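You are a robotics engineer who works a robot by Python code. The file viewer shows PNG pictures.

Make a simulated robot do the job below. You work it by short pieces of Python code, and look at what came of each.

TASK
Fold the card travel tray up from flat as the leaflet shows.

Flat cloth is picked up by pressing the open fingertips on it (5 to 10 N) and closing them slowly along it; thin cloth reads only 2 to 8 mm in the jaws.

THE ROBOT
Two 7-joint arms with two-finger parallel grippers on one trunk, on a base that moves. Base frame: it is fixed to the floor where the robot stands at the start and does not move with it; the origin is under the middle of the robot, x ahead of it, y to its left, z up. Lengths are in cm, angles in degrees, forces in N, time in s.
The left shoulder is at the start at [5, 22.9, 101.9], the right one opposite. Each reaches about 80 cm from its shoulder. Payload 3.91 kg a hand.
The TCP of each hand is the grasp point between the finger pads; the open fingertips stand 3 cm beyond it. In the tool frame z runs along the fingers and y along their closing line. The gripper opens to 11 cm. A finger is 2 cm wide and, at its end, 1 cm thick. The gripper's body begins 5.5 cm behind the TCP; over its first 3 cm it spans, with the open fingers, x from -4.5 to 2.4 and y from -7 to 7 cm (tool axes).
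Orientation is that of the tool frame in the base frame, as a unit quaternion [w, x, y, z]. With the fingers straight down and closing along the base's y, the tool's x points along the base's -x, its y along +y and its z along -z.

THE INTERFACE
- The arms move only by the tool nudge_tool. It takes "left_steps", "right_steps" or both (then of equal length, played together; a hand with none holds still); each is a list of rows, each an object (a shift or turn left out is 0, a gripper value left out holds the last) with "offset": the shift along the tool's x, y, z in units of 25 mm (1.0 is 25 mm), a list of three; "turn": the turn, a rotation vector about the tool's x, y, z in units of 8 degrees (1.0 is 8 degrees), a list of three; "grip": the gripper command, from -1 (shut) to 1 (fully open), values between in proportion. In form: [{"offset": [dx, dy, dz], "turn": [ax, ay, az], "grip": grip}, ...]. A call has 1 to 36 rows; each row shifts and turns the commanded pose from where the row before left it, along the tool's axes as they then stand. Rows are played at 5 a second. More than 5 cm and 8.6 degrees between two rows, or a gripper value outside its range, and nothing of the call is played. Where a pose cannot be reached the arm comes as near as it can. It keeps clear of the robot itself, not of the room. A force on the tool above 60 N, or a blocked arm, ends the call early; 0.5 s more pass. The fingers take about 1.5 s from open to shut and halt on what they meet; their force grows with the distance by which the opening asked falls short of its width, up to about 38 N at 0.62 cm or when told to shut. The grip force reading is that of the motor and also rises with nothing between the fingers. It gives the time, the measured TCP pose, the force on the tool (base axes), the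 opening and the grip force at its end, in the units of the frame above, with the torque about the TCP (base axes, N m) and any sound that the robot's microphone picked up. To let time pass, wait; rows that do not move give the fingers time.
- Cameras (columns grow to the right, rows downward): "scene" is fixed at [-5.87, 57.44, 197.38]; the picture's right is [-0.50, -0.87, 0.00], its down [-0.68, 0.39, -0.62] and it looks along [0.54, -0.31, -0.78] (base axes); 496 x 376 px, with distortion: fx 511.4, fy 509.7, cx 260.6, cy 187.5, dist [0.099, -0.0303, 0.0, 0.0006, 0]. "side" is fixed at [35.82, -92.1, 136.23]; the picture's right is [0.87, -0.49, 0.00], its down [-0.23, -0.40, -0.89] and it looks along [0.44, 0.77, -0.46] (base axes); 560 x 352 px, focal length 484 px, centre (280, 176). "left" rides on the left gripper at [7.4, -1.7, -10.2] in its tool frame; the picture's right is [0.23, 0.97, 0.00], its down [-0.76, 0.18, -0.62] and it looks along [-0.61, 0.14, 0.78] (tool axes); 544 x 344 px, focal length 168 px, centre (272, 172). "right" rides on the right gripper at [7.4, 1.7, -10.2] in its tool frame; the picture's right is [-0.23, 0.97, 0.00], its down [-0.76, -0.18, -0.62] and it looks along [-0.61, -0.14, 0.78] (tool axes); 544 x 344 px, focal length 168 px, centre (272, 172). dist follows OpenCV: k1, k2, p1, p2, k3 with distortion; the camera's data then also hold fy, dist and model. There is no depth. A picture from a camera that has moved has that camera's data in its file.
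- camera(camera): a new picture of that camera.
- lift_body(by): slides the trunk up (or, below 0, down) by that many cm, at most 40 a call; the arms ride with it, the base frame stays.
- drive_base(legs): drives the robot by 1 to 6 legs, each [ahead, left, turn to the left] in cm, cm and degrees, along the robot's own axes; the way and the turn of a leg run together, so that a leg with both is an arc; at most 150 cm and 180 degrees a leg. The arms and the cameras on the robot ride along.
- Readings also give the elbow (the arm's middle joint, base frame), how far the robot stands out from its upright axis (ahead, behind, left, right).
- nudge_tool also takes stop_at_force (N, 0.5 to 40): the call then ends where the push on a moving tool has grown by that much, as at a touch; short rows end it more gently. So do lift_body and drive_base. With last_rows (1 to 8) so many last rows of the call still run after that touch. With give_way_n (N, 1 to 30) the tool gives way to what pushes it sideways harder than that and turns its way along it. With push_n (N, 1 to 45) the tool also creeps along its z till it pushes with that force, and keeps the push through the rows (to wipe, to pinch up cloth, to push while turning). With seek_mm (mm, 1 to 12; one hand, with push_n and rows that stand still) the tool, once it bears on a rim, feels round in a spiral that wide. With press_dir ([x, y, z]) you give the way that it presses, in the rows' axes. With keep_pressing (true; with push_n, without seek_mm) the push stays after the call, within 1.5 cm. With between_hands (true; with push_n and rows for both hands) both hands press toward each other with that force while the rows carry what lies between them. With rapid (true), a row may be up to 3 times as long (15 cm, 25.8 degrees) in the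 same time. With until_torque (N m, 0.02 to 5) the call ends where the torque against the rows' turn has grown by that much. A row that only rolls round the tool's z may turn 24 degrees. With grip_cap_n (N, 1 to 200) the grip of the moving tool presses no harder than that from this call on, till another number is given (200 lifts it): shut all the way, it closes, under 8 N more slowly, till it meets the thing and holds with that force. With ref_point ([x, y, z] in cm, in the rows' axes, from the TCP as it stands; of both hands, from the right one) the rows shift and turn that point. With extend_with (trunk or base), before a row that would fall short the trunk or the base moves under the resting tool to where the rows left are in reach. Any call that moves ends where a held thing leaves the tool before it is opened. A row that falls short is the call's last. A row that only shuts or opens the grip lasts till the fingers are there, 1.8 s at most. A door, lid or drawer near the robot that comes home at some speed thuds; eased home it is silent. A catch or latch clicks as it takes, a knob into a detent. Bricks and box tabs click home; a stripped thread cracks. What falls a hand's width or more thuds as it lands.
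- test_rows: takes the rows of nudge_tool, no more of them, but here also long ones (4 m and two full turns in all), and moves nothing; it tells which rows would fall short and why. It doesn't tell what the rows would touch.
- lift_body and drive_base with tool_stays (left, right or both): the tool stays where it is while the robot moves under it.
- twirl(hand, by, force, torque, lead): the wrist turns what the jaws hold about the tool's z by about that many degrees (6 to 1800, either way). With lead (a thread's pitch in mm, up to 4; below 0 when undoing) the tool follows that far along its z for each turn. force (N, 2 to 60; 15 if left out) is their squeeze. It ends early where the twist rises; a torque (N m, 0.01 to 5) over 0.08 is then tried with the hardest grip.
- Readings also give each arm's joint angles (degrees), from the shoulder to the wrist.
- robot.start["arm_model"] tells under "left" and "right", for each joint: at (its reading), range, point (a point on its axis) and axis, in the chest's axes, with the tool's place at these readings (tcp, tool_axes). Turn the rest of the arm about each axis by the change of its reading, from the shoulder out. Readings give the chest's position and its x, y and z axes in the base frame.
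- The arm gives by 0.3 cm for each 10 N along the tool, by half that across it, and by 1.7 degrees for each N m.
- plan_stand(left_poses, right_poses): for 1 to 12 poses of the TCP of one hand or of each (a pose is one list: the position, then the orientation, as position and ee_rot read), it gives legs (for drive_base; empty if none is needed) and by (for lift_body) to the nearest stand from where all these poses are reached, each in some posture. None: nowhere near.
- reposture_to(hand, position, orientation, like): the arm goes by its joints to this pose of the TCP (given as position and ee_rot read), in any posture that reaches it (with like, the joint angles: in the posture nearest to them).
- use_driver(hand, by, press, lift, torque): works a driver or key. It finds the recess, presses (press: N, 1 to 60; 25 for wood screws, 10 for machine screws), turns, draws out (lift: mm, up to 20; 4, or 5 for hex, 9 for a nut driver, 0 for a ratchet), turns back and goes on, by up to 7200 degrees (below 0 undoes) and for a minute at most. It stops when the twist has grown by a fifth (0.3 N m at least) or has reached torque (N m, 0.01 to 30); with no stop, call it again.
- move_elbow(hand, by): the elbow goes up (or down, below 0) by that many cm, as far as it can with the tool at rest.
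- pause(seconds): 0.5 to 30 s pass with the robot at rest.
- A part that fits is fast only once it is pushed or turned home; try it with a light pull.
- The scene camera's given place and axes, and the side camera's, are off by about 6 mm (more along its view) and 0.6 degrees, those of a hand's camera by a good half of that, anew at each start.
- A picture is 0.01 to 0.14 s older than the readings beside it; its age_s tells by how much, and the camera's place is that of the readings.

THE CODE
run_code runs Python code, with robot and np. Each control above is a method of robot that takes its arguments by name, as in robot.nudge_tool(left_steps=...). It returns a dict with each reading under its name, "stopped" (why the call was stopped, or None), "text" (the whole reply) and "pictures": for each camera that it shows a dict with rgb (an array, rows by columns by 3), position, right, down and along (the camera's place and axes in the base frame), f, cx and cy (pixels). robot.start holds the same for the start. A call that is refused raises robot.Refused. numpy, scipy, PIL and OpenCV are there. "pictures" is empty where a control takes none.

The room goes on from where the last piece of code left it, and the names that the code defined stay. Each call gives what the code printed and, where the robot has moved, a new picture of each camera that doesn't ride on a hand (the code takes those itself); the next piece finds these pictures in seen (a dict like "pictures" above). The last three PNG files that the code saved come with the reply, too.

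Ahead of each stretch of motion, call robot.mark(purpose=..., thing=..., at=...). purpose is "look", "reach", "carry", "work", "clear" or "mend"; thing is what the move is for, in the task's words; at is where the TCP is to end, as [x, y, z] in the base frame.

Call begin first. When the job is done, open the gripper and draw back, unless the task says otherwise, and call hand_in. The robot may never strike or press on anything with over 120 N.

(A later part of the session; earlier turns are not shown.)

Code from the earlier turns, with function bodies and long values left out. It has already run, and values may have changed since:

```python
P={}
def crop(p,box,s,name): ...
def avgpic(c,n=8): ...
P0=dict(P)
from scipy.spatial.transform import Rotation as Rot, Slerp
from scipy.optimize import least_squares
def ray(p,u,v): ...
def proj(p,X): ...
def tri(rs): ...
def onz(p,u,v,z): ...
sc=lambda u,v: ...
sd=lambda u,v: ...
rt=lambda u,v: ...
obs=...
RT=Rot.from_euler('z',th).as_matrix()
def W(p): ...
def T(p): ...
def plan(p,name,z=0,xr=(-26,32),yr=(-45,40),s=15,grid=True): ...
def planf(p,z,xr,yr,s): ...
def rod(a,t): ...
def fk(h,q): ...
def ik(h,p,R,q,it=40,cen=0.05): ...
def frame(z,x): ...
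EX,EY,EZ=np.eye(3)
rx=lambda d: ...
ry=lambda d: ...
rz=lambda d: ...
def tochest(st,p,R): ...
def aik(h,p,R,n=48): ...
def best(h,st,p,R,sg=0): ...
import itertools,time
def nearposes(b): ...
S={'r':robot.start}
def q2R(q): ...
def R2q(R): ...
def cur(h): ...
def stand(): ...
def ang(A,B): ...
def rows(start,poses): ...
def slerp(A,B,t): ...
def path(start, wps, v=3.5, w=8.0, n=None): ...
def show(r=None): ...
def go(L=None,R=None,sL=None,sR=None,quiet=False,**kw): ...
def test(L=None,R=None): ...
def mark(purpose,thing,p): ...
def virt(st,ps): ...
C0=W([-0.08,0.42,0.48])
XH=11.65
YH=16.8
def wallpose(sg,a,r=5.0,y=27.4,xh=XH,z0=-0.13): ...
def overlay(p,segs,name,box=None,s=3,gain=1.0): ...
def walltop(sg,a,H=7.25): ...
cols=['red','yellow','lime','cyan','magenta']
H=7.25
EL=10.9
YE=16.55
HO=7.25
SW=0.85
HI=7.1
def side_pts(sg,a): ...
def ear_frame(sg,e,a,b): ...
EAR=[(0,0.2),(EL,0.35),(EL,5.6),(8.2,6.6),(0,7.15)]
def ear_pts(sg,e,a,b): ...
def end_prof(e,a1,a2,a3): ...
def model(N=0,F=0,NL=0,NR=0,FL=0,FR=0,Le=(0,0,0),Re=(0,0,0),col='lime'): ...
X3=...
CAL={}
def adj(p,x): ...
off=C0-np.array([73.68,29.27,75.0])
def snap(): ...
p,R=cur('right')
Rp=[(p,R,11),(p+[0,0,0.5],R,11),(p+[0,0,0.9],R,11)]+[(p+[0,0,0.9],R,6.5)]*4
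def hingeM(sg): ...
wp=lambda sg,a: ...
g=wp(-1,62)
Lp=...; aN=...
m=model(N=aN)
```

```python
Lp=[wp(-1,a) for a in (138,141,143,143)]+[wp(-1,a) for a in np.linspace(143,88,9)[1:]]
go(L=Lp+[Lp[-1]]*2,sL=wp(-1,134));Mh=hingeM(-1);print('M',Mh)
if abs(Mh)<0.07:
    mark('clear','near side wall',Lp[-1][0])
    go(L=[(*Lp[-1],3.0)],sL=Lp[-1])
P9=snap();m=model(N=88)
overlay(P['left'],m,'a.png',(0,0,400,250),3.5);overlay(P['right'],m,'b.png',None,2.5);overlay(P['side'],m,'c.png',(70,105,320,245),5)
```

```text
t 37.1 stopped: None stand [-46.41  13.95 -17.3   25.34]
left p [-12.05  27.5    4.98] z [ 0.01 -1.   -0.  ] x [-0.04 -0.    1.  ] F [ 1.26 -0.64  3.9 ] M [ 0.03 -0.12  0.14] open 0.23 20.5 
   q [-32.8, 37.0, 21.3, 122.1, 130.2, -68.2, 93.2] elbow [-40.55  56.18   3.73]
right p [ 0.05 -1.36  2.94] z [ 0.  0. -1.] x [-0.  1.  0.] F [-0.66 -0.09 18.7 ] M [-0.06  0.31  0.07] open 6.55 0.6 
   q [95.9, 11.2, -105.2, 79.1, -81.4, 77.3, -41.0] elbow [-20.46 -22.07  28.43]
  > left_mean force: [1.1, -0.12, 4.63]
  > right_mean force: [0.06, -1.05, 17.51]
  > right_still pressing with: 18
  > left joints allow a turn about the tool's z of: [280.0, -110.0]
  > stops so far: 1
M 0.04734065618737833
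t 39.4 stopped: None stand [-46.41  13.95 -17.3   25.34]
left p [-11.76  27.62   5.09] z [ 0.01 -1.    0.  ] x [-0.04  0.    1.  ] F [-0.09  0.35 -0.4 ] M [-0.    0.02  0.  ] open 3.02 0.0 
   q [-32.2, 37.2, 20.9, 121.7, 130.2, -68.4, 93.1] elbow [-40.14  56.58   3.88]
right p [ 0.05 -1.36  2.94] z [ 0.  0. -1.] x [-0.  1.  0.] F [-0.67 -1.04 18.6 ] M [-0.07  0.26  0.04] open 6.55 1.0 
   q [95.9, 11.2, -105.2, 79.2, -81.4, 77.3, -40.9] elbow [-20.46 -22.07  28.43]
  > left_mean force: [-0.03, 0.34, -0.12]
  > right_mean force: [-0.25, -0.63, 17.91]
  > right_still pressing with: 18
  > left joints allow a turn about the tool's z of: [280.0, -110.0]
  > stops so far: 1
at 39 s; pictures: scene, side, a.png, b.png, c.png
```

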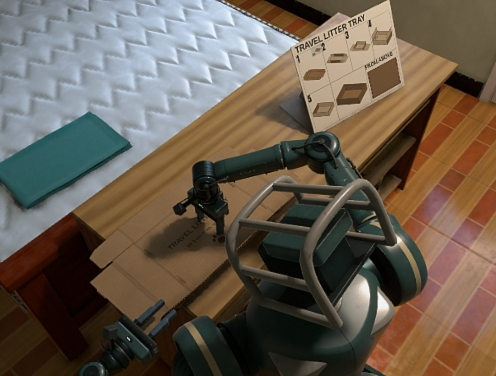

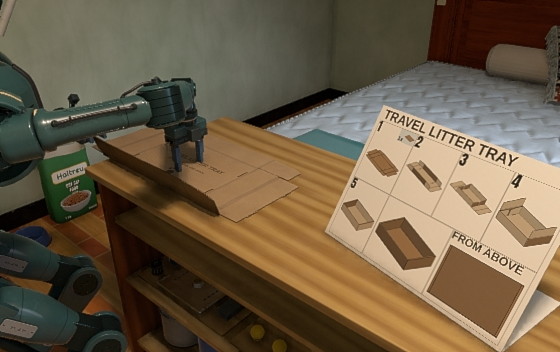

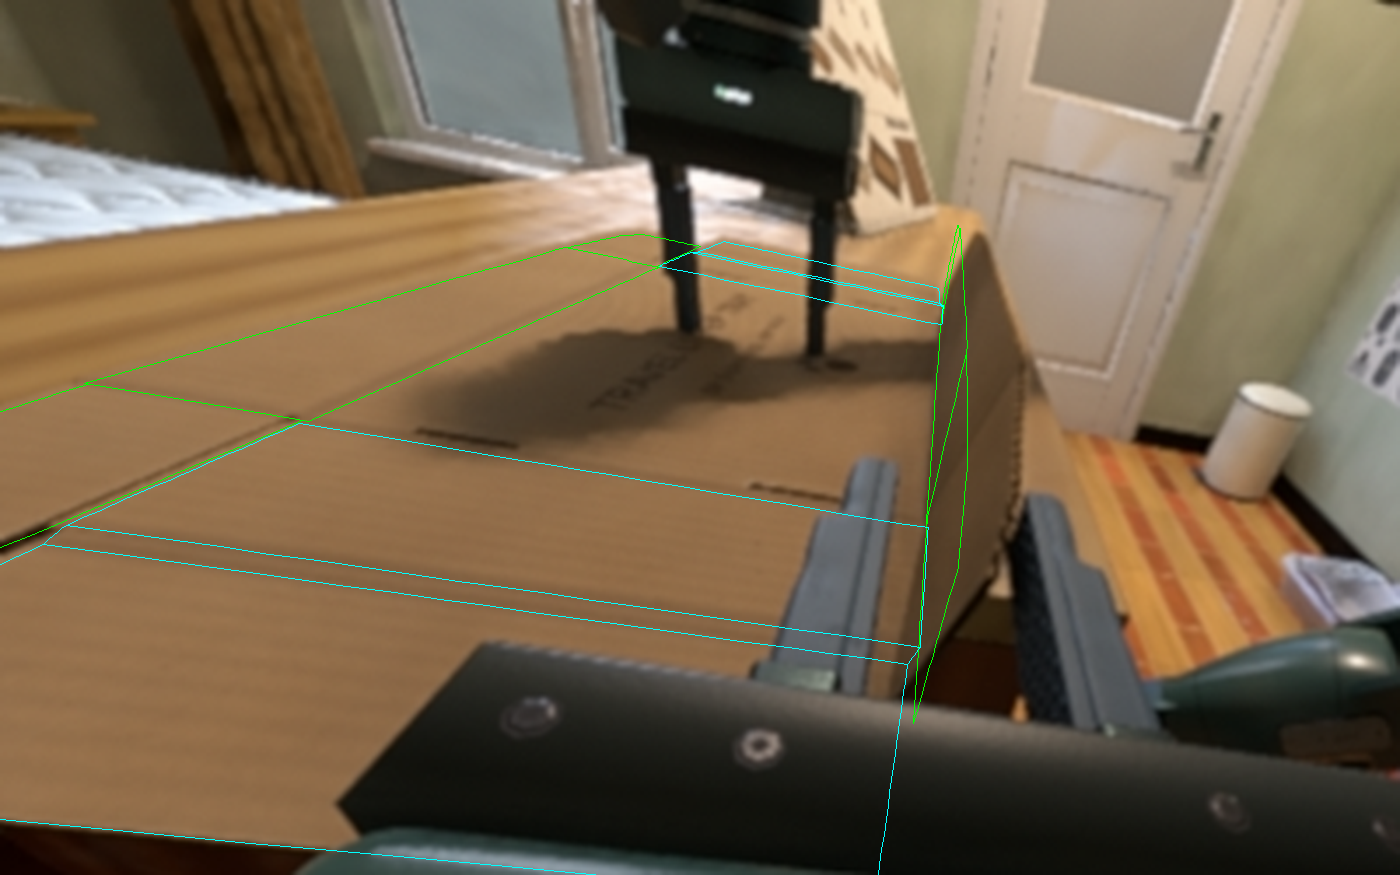

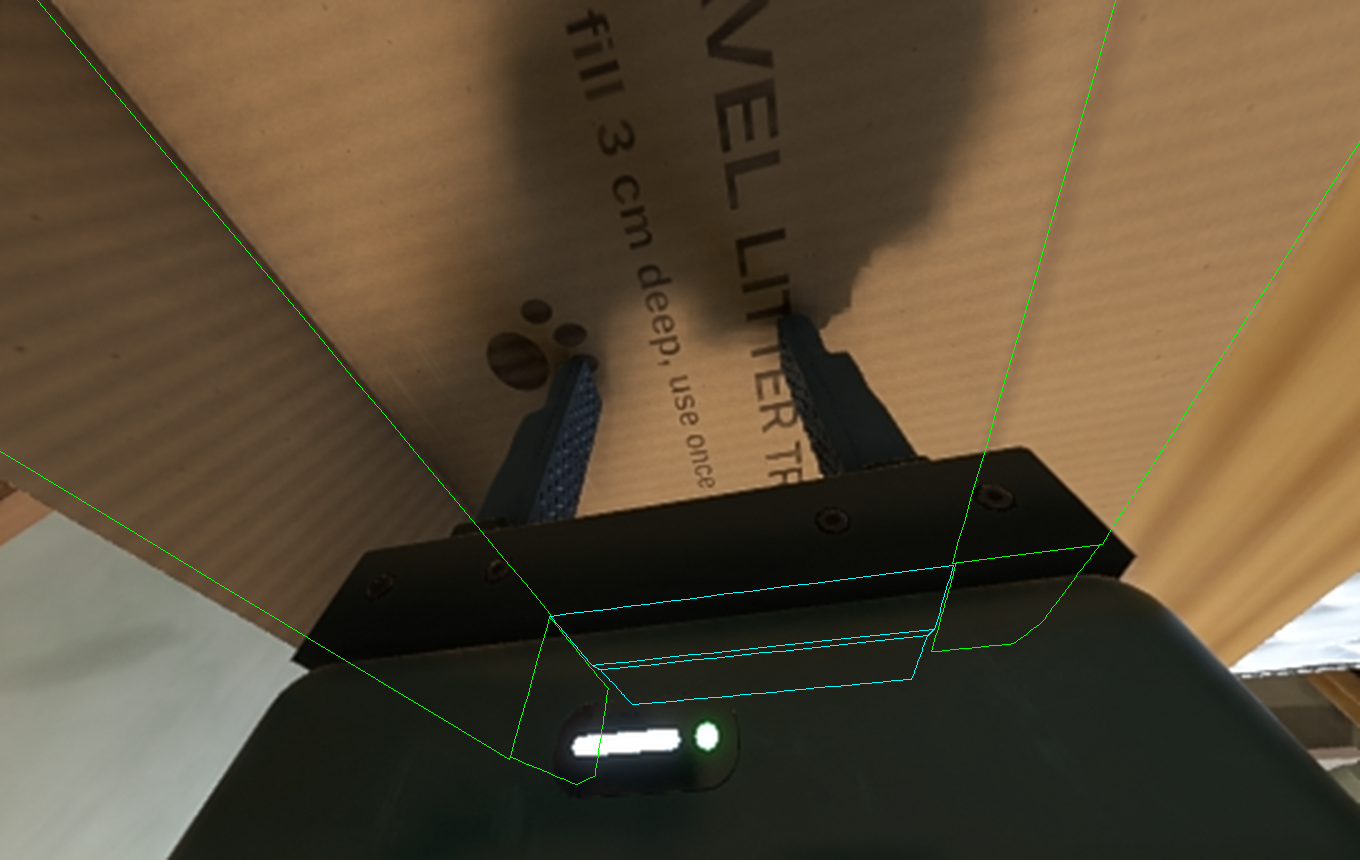

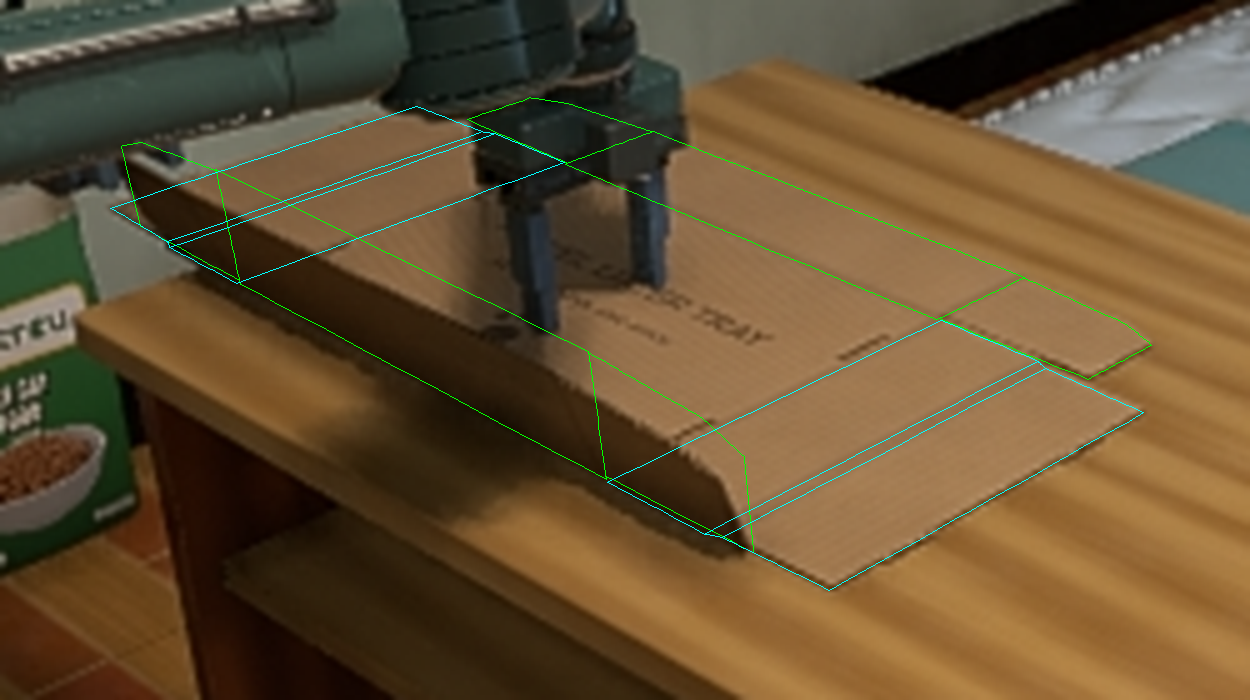

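```python
wf=lambda a,y=27.6,r=4.8:wallpose(1,a,r=r,y=y,xh=11.72,z0=-0.2)
wpsF=[(np.array([-11.6,33,5.3]),wp(-1,90)[1],3.0),(np.array([-7,34,6]),wf(80)[1],3.0),(np.array([10,34,5]),wf(25)[1],3.0),(np.array([15.5,33.5,2.2]),wf(7)[1],3.0),(*wf(0,32),3.0,1.5),(*wf(0),2.0,1.5)]
arc=[wf(a) for a in (30,60,90,120,148,75)]
s0=stand()
for dz in (0,-2,-4,-6):
    print(dz,end=' ');test(L=virt((s0[0],s0[1],s0[2],s0[3]+dz),wpsF+arc))
    print(best('left',(s0[0],s0[1],s0[2],s0[3]+dz),*wf(0,32),-1))
overlay(P['left'],[(walltop(-1,a),c) for a,c in zip((65,70,75,80),cols)],'a.png',(230,50,330,200),8)
```

```text
0 every row is in reach
(np.float64(19.316692103386345), array([  70.34,   45.03, -124.54,   32.15, -144.68,  -92.98,  143.8 ]))
-2 every row is in reach
(np.float64(18.550722864982276), array([  75.04,   48.13, -126.42,   38.59, -145.45,  -90.4 ,  143.92]))
-4 every row is in reach
(np.float64(18.053201757234888), array([  79.56,   50.52, -128.42,   43.59, -145.95,  -88.41,  144.5 ]))
-6 every row is in reach
(np.float64(16.46348138464421), array([  84.02,   52.45, -130.54,   47.68, -146.29,  -86.81,  145.39]))
at 39 s; pictures: scene, side, a.png
```

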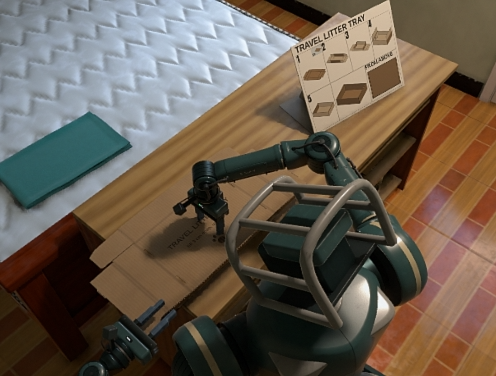

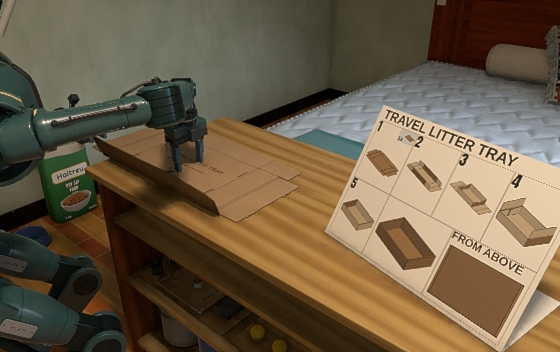

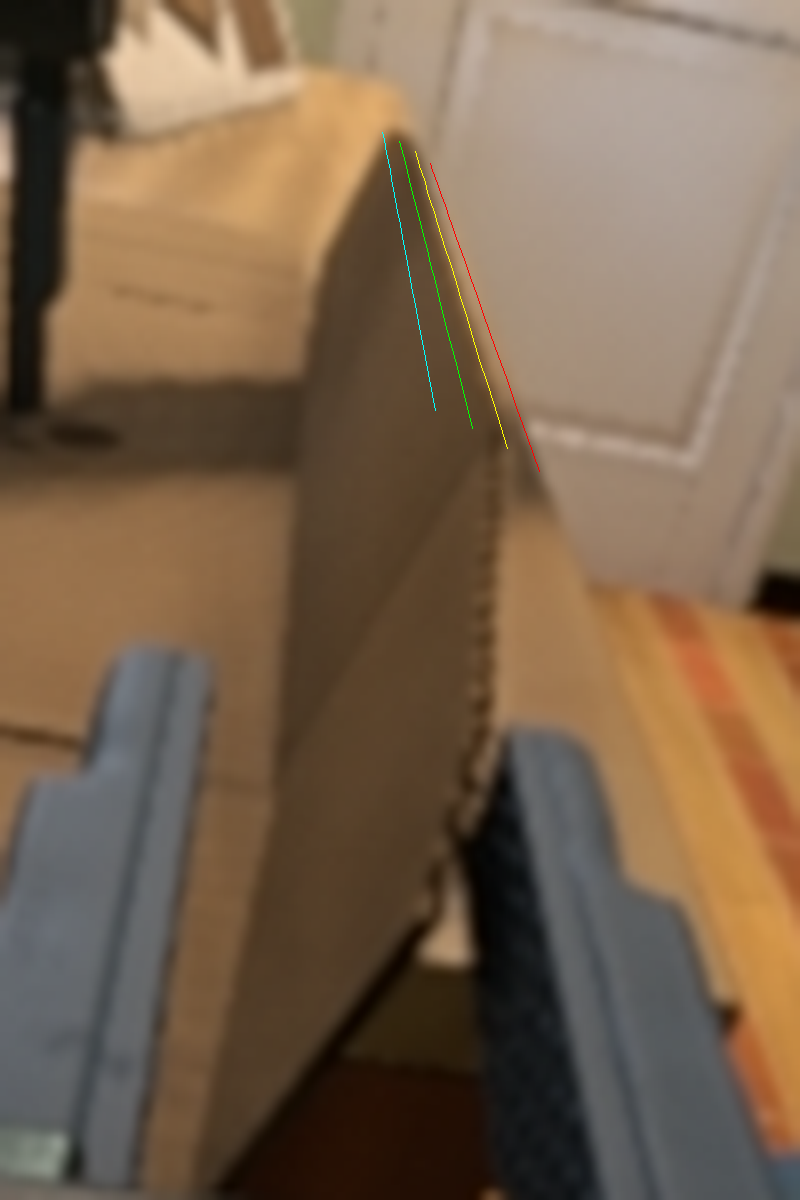

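```python
mark('reach','far side wall, by its ear',wf(0)[0])
Lp=path(wp(-1,88),wpsF,v=3,w=7.5);print(len(Lp))
go(L=Lp,sL=wp(-1,88))
P10=snap();m=model(N=69)
overlay(P['left'],m,'a.png',(130,0,530,250),3.5);overlay(P['scene'],m,'b.png',(60,130,330,376),4);overlay(P['side'],m,'c.png',(70,105,320,245),5)
```

```text
19
t 43.6 stopped: None stand [-46.41  13.95 -17.3   25.33]
left p [16.45 27.52  0.01] z [-0. -1.  0.] x [ 1. -0.  0.] F [ 0.04  0.73 -0.5 ] M [ 0.01  0.01 -0.03] open 1.98 0.1 
   q [41.3, 37.1, -25.9, 39.3, 136.0, -87.5, 167.5] elbow [-12.53  46.2    7.58]
right p [ 0.05 -1.36  2.94] z [ 0.  0. -1.] x [-0.  1.  0.] F [-0.23 -0.66 18.5 ] M [-0.07  0.26  0.11] open 6.55 1.3 
   q [95.9, 11.2, -105.2, 79.2, -81.4, 77.3, -40.9] elbow [-20.46 -22.07  28.43]
  > right_still pressing with: 18
  > left joints allow a turn about the tool's z of: [340.0, -10.0]
  > stops so far: 1
at 44 s; pictures: scene, side, a.png, b.png, c.png
```

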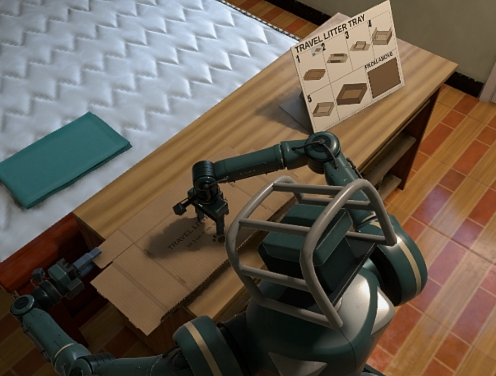

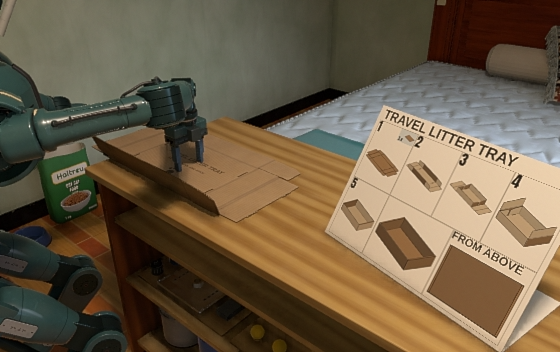

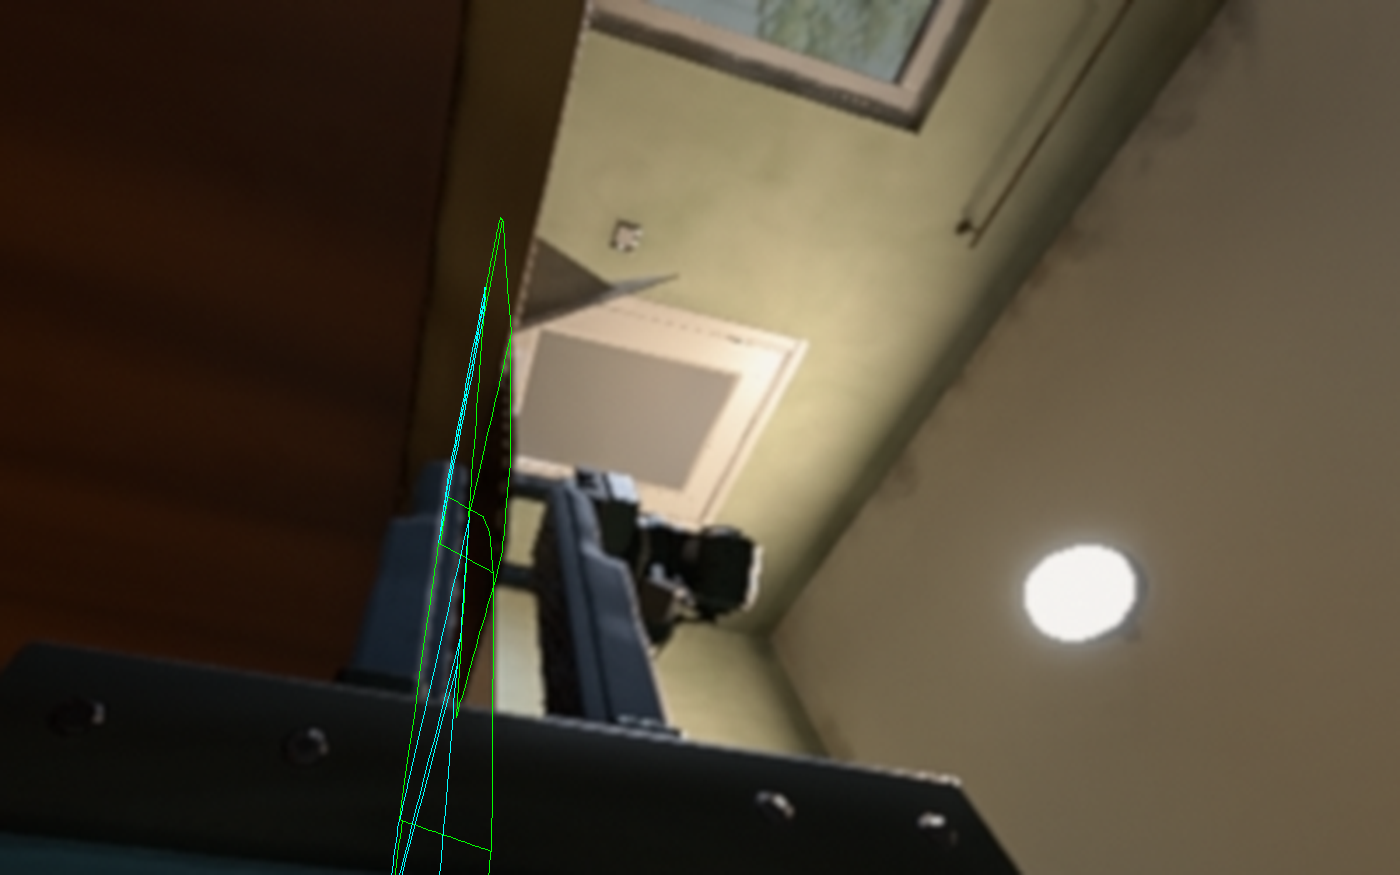

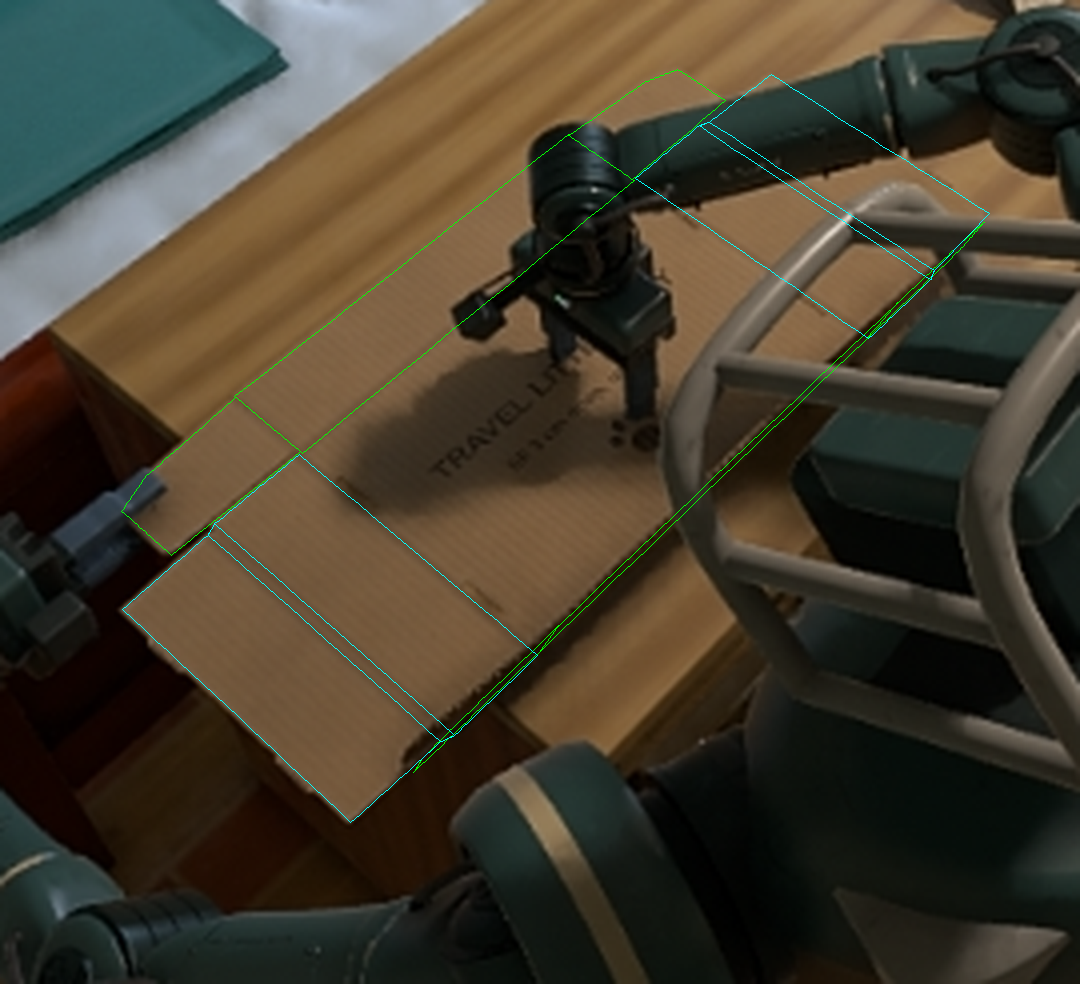

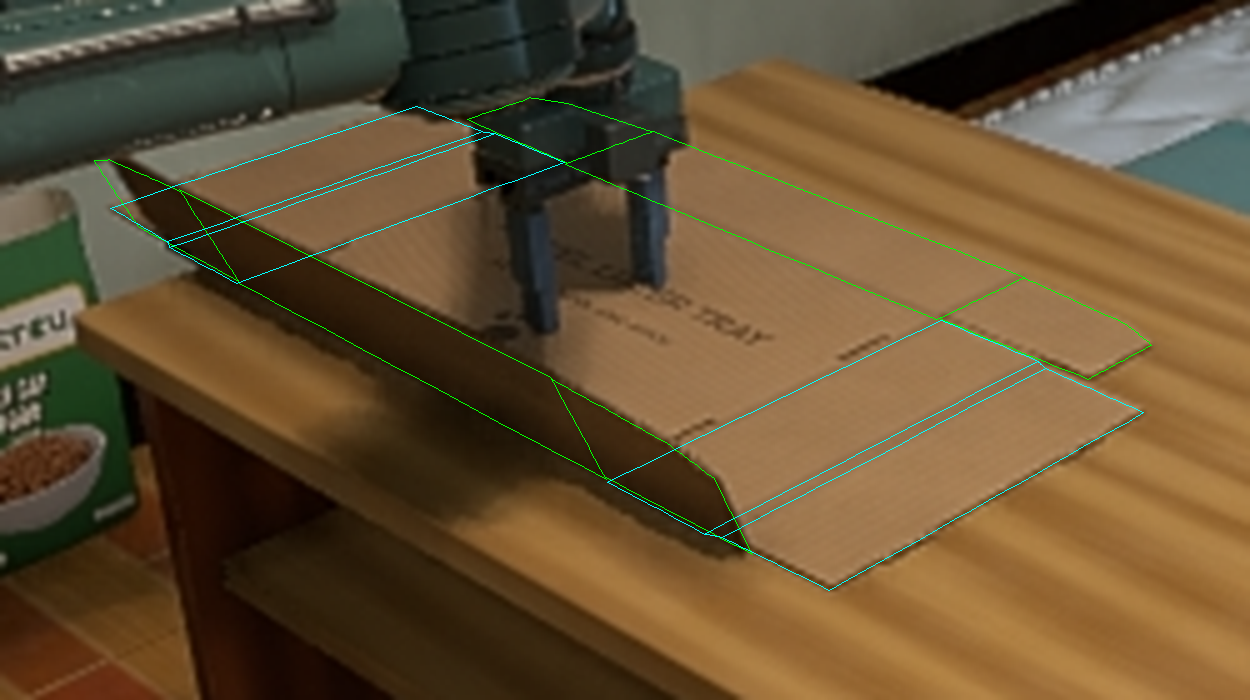

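```python
mark('work','far side wall: fold up',wf(73)[0])
g=wf(0)
Lp=[(*g,0)]+[wf(a) for a in np.linspace(0,112,17)[1:]]
go(L=Lp,sL=g,grip_cap_n=22);print('M',hingeM(1))
if np.linalg.norm(S['r']['left_ft_force'])<18 and not S['r']['stopped']:
    Lp=[wf(a) for a in (119,126,133,139,144,148,148,148)]+[wf(a) for a in np.linspace(148,73,11)[1:]]+[(*wf(73),2.5)]
    go(L=Lp,sL=wf(112))
P11=snap();m=model(N=69,F=72,NL=8)
overlay(P['left'],m,'a.png',(130,0,530,250),3.5);overlay(P['scene'],m,'b.png',(60,130,330,376),4);overlay(P['side'],m,'c.png',(70,105,320,245),5)
```

```text
t 48.2 stopped: None stand [-46.41  13.95 -17.3   25.39]
left p [10.02 27.69  4.32] z [ 0. -1. -0.] x [-0.37 -0.    0.93] F [ 3.32 -0.81 -7.  ] M [0.11 0.32 0.04] open 0.22 23.9 
   q [19.4, 39.8, -4.1, 73.8, 127.9, -80.1, 72.7] elbow [-19.78  50.41   3.46]
right p [ 0.07 -1.19  2.84] z [-0.  0. -1.] x [-0.  1.  0.] F [-5.76 -0.47 19.6 ] M [-0.06  0.17  0.19] open 6.55 1.4 
   q [95.9, 11.3, -105.2, 79.4, -81.4, 77.2, -41.1] elbow [-20.45 -22.19  27.78]
  > right_still pressing with: 18
  > left joints allow a turn about the tool's z of: [250.0, -120.0]
  > stops so far: 1
M 0.35495921004467534
t 52.5 stopped: None stand [-46.41  13.95 -17.3   25.3 ]
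left p [13.13 27.56  4.43] z [-0. -1. -0.] x [ 0.29 -0.    0.96] F [0.63 0.31 0.1 ] M [-0.01 -0.04 -0.01] open 2.5 0.1 
   q [28.8, 41.4, -13.3, 63.4, 132.3, -81.0, 107.3] elbow [-16.87  49.82   5.7 ]
right p [ 0.16 -1.37  3.03] z [ 0.  0. -1.] x [-0.  1.  0.] F [-0.35 -0.09 18.4 ] M [-0.04  0.28  0.06] open 6.55 0.8 
   q [95.9, 11.2, -105.1, 79.1, -81.3, 77.4, -41.0] elbow [-20.53 -22.26  27.72]
  > right_still pressing with: 18
  > left joints allow a turn about the tool's z of: [280.0, -70.0]
  > stops so far: 1
at 53 s; pictures: scene, side, a.png, b.png, c.png
```

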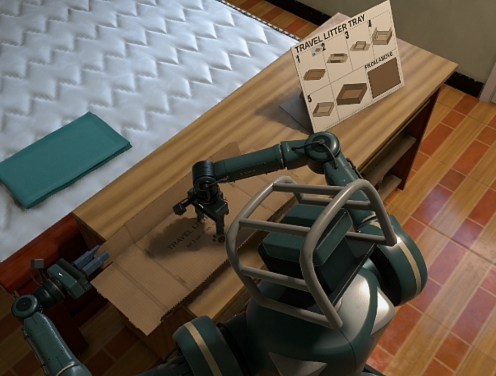

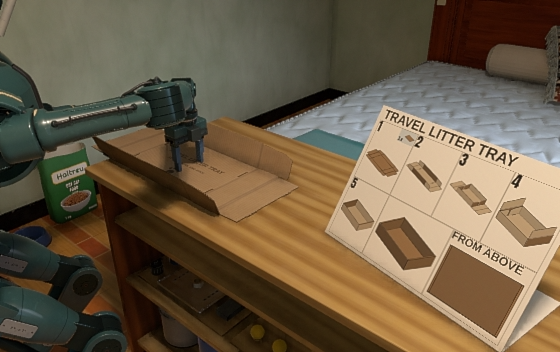

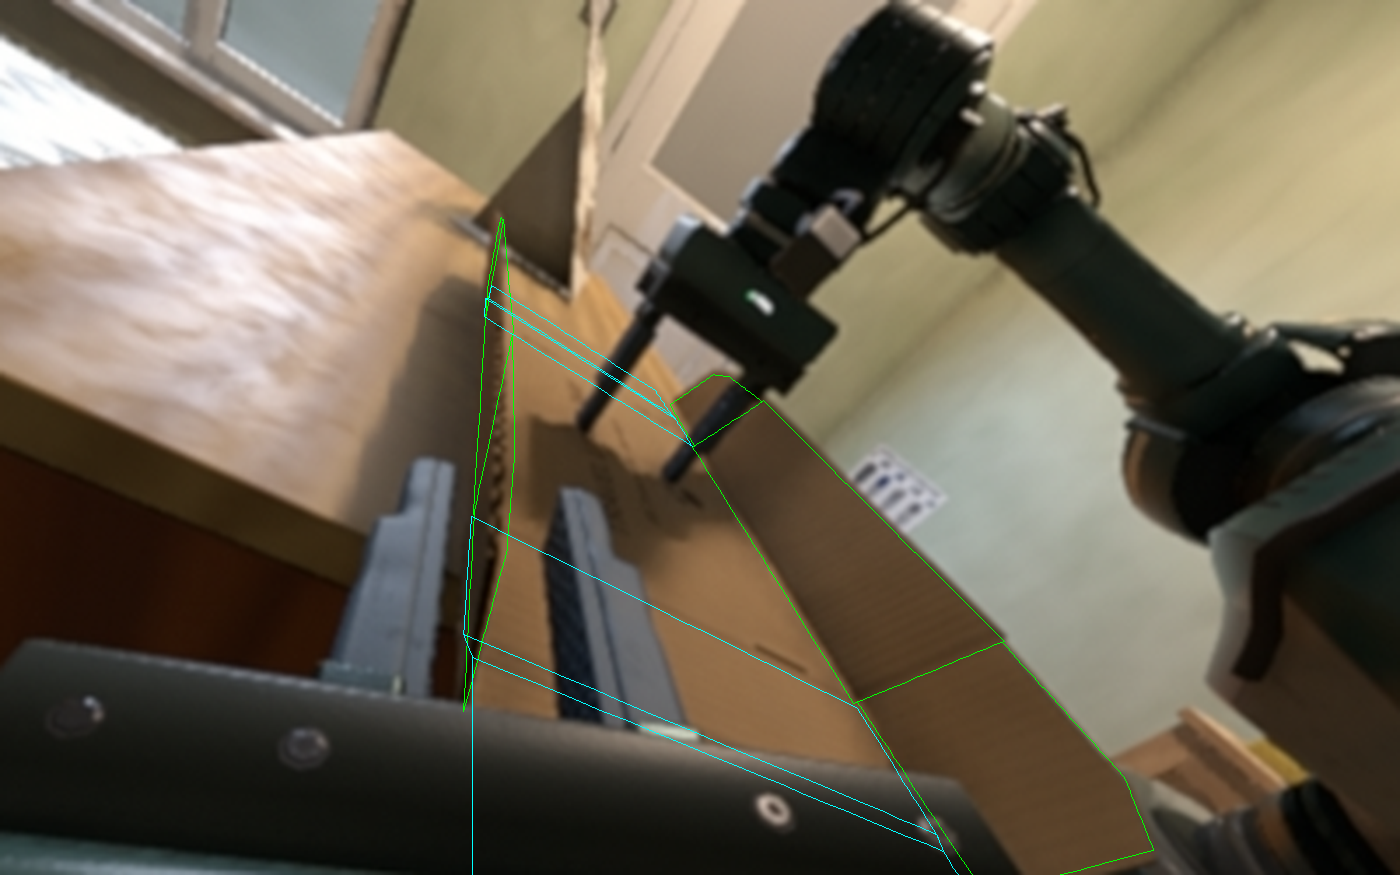

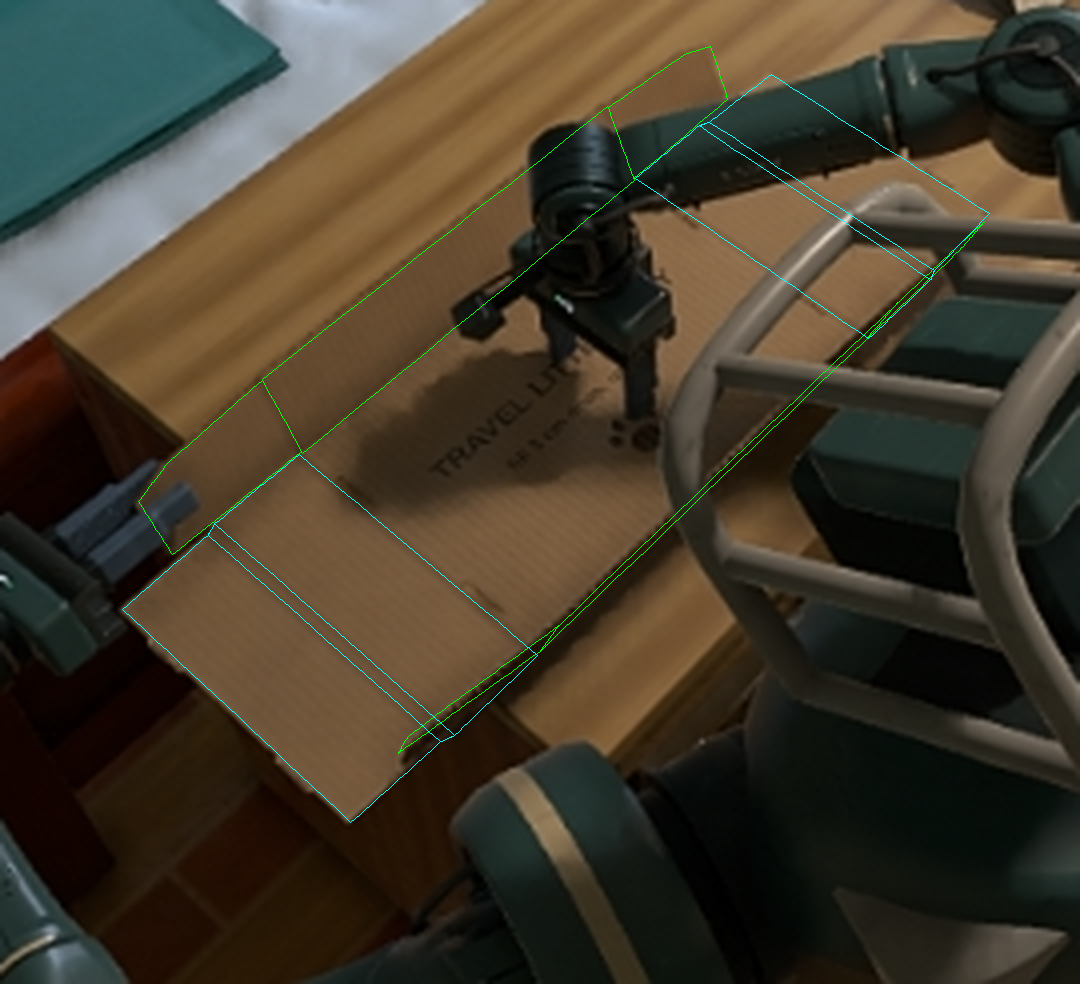

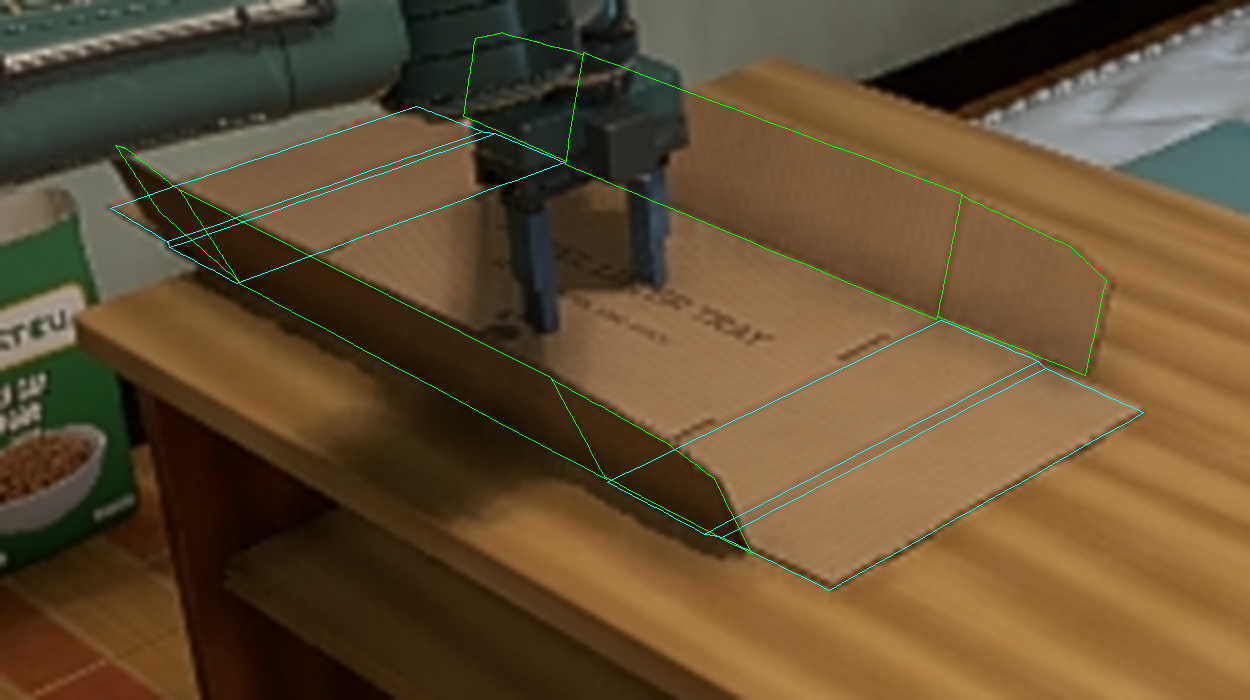

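```python
def quad(a,b,c,d,n=14):
    u,v=np.meshgrid(np.linspace(0,1,n*2),np.linspace(0,1,n));u=u.reshape(-1,1);v=v.reshape(-1,1)
    return (a*(1-u)+b*u)*(1-v)+(d*(1-u)+c*u)*v
def cloud(N=69,F=70,NL=0,NR=0,FL=0,FR=0,Le=(0,0,0),Re=(0,0,0)):
    o={}
    for nm,sg,a,bl,br in (('N',-1,N,NL,NR),('F',1,F,FL,FR)):
        c,u,n=side_pts(sg,a);o[nm]=quad(c+EY*YE,c-EY*YE,c-EY*YE+u*H,c+EY*YE+u*H,20)
        for en,e,b in (('L',1,bl),('R',-1,br)):
            q=ear_pts(sg,e,a,b);mid=q[0]+(q[1]-q[0])*8.2/EL
            o[nm+en]=np.vstack([quad(q[0],mid,q[3],q[4]),quad(mid,q[1],q[2],q[3])])
    for en,e,A in (('L',1,Le),('R',-1,Re)):
        pr=end_prof(e,*A)
        o[en+'out']=quad(pr[0]-11.75*EX,pr[0]+11.75*EX,pr[1]+11.75*EX,pr[1]-11.75*EX,20)
        o[en+'in']=quad(pr[2]-11.4*EX,pr[2]+11.4*EX,pr[3]+11.15*EX,pr[3]-11.15*EX,20)
    return o
def boxes(h,op):
    s=-1.7 if h=='left' else 1.7;a=op/2
    return {'f+':[((-1,a,0.3),(1,a+1,3)),((-1.05,a,-5.5),(1.05,a+1.5,0.3))],'f-':[((-1,-a-1,0.3),(1,-a,3)),((-1.05,-a-1.5,-5.5),(1.05,-a,0.3))],
      'body':[((-4.5,-7,-13),(2.6,7,-5.5)),((-4.5,-4.5,-23),(4.5,4.5,-13)),((5.5,s-2,-14),(10,s+2,-9))]}
def clear(h,p,R,op,cl,thr=1.2):
    out=[]
    for bn,bs in boxes(h,op).items():
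        for k,X in cl.items():
            Xl=(X-p)@R;d=9
            for lo,hi in bs:
                q=np.maximum(np.array(lo)-Xl,Xl-np.array(hi));d=min(d,(np.linalg.norm(np.maximum(q,0),axis=1)+np.minimum(q.max(1),0)).min())
            if d<thr: out.append('%s/%s %.1f'%(bn,k,d-0.13))
        cs=np.array([c for lo,hi in bs for c in itertools.product(*zip(lo,hi))])@R.T+p
        cs=cs[(cs[:,1]<22)&(cs[:,0]>-21)]
        if len(cs) and cs[:,2].min()<thr: out.append('%s/floor %.1f'%(bn,cs[:,2].min()))
    return out
def pitchR(e,p,roll=0):
    pr=np.radians(p);return ry(roll)@frame([0,-e*np.cos(pr),-np.sin(pr)],[0,-e*np.sin(pr),np.cos(pr)])
def earpt(sg,e,a,b,s,t,off):
    o,u,d,nn=ear_frame(sg,e,a,b);return o+d*s+u*t-nn*off
def at(pt,R,loc,op): return (np.array(pt,float)-R@np.array(loc,float),R,op)
bs=np.linspace(0,138,15)[1:]
FLp=[]
for b in bs:
    op=np.interp(b,[0,40],[2.5,5]);R=pitchR(1,np.interp(b,[0,100],[0,20]),np.interp(b,[0,100],[17,8]))
    FLp.append(at(earpt(1,1,70,b,np.interp(b,[0,40],[8.4,7.8]),np.interp(b,[0,40],[4.7,4.2]),0.7),R,[0,-op/2-0.5,2.5],op))
    print(int(b),FLp[-1][0],clear('left',*FLp[-1],cloud(FL=b,NL=6)))
back=[]
for b in (138,125,110,95,80,65,50):
    R=pitchR(1,20,np.interp(b,[50,138],[0,8]))
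    back.append(at(earpt(1,1,70,b,np.interp(b,[50,80],[9.5,7.8]),np.interp(b,[50,80],[5.0,4.2]),0.7),R,[0,-3,2.5],5))
    print(b,back[-1][0],clear('left',*back[-1],cloud(FL=max(b,68),NL=6)))
tr=path(back[-1],[at([-3,25,8.2],pitchR(1,18),[0,0,2.5],2),at([-12.5,25,8.4],pitchR(1,15,-8),[0,0,2.5],0.3),at([-15.6,24.8,7],pitchR(1,13,-10),[0,0,2.5],0.3),at([-15.2,24.5,4.6],pitchR(1,12,-12),[0,0,2.5],0.3)],v=2.6)
for w in tr: print('tr',w[0],clear('left',*w,cloud(FL=68,NL=6)))
NLp=[]
for b in np.linspace(5,138,14):
    R=pitchR(1,np.interp(b,[0,40,138],[12,18,40]),np.interp(b,[0,138],[-12,-8]))
    NLp.append(at(earpt(-1,1,69,b,7.8,4.2,np.interp(b,[0,90,140],[1.3,0.7,1.1])),R,[0,0,2.5],0.3))
    print(int(b),NLp[-1][0],clear('left',*NLp[-1],cloud(FL=68,NL=b)))
al=FLp+back+tr+NLp
test(L=al[::2]+[al[-1]]);
```

```text
9 [10.58 27.3   5.07] ['f-/FL -0.0', 'body/Lin 1.0']
19 [ 8.99 26.91  5.55] ['f-/FL -0.1', 'body/Lin 0.9']
29 [ 7.49 26.3   5.99] ['f-/FL -0.1', 'body/Lin 1.0']
39 [ 6.12 25.5   6.36] ['f-/FL -0.1']
49 [ 5.12 24.63  6.75] ['f-/FL -0.2']
59 [ 4.3  23.6   7.09] ['f-/FL -0.2']
69 [ 3.64 22.43  7.37] ['f-/FL -0.2']
78 [ 3.18 21.15  7.57] ['f-/FL -0.2']
88 [ 2.93 19.81  7.7 ] ['f-/FL -0.1']
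98 [ 2.89 18.43  7.75] ['f-/FL -0.1']
108 [ 3.07 17.1   7.69] ['f-/FL -0.1']
118 [ 3.47 15.82  7.54] ['f-/FL -0.2']
128 [ 4.06 14.63  7.33] ['f-/FL -0.2']
138 [ 4.84 13.57  7.04] ['f-/FL -0.1']
138 [ 4.84 13.57  7.04] ['f-/FL -0.1']
125 [ 3.83 15.    7.34] ['f-/FL -0.2']
110 [ 3.07 16.89  7.54] ['f-/FL -0.1']
95 [ 2.8  18.92  7.56] ['f-/FL -0.1']
80 [ 3.03 20.94  7.4 ] ['f-/FL -0.3']
65 [ 3.16 23.19  7.7 ] ['f-/FL 0.1']
50 [ 3.94 25.54  7.76] []
tr [ 1.53 26.18  8.18] []
tr [-0.89 26.82  8.6 ] []
tr [-3.32 27.38  8.97] []
tr [-5.86 27.39  8.99] []
tr [-8.39 27.4   9.01] []
tr [-10.93  27.41   9.03] []
tr [-13.38  27.37   8.66] ['f+/NL 0.5', 'f-/NL 0.6']
tr [-15.66  27.24   7.57] ['f-/NL 0.9']
tr [-15.31  26.95   5.11] ['f-/NL 0.8']
5 [-13.81  26.87   4.12] ['f-/NL -0.5']
15 [-12.45  26.81   4.72] ['f+/NL 0.9', 'f-/NL -0.3']
25 [-11.11  26.48   5.3 ] ['f+/NL 0.7', 'f-/NL -0.3']
35 [-9.85 25.89  5.84] ['f+/NL 0.5', 'f-/NL -0.3']
45 [-8.72 25.05  6.36] ['f+/NL 0.3', 'f-/NL -0.4']
56 [-7.75 23.99  6.83] ['f+/NL 0.2', 'f-/NL -0.4']
66 [-6.98 22.75  7.23] ['f+/NL 0.1', 'f-/NL -0.4']
76 [-6.43 21.37  7.53] ['f+/NL -0.1', 'f-/NL -0.3']
86 [-6.12 19.9   7.75] ['f+/NL -0.2', 'f-/NL -0.3']
97 [-6.05 18.49  7.86] ['f+/NL -0.2', 'f-/NL -0.2']
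107 [-6.18 17.12  7.9 ] ['f+/NL -0.3', 'f-/NL -0.1']
117 [-6.52 15.8   7.85] ['f+/NL -0.3', 'f-/NL 0.1']
127 [-7.05 14.54  7.73] ['f+/NL -0.3', 'f-/NL 0.2']
138 [-7.75 13.39  7.54] ['f+/NL -0.2', 'f-/NL 0.5']
every row is in reach
at 53 s; pictures: scene, side
```

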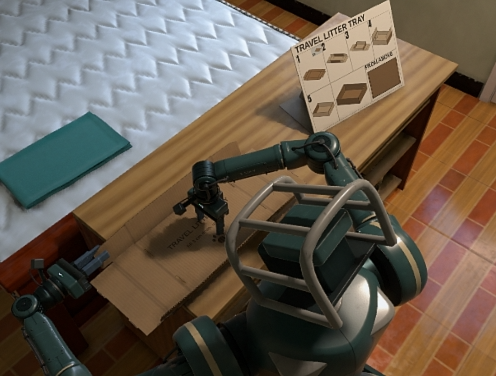

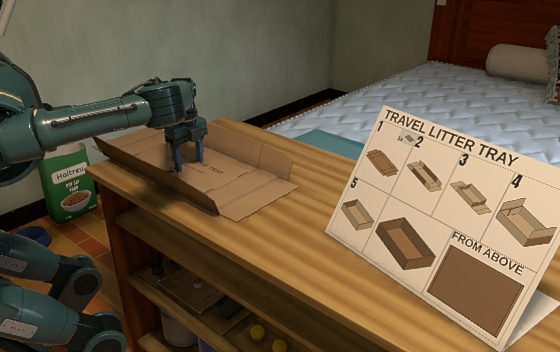

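```python
mark('work','far left ear: fold in',back[-1][0])
go(L=FLp+back,sL=wf(73))
P12=snap();m=model(N=69,F=70,NL=6,FL=66)
overlay(P['left'],m,'a.png',(60,0,480,250),3.3);overlay(P['scene'],m,'b.png',(60,130,330,376),4);overlay(P['side'],m,'c.png',(70,105,320,245),5)
```

```text
t 57.2 stopped: None stand [-46.42  13.94 -17.3   25.29]
left p [ 3.9  25.53  7.81] z [-0.   -0.94 -0.34] x [ 0.   -0.34  0.94] F [-0.28  0.41  0.2 ] M [0. 0. 0.] open 4.95 0.2 
   q [12.6, 58.1, -9.1, 102.0, 121.6, -64.5, 113.6] elbow [-22.07  57.81   9.58]
right p [ 0.16 -1.37  3.03] z [ 0.  0. -1.] x [-0.  1.  0.] F [-1.02 -1.13 18.7 ] M [-0.06  0.28  0.04] open 6.55 0.2 
   q [96.0, 11.2, -105.1, 79.1, -81.3, 77.4, -41.0] elbow [-20.53 -22.26  27.72]
  > right_still pressing with: 18
  > left joints allow a turn about the tool's z of: [290.0, -70.0]
  > stops so far: 1
at 57 s; pictures: scene, side, a.png, b.png, c.png
```

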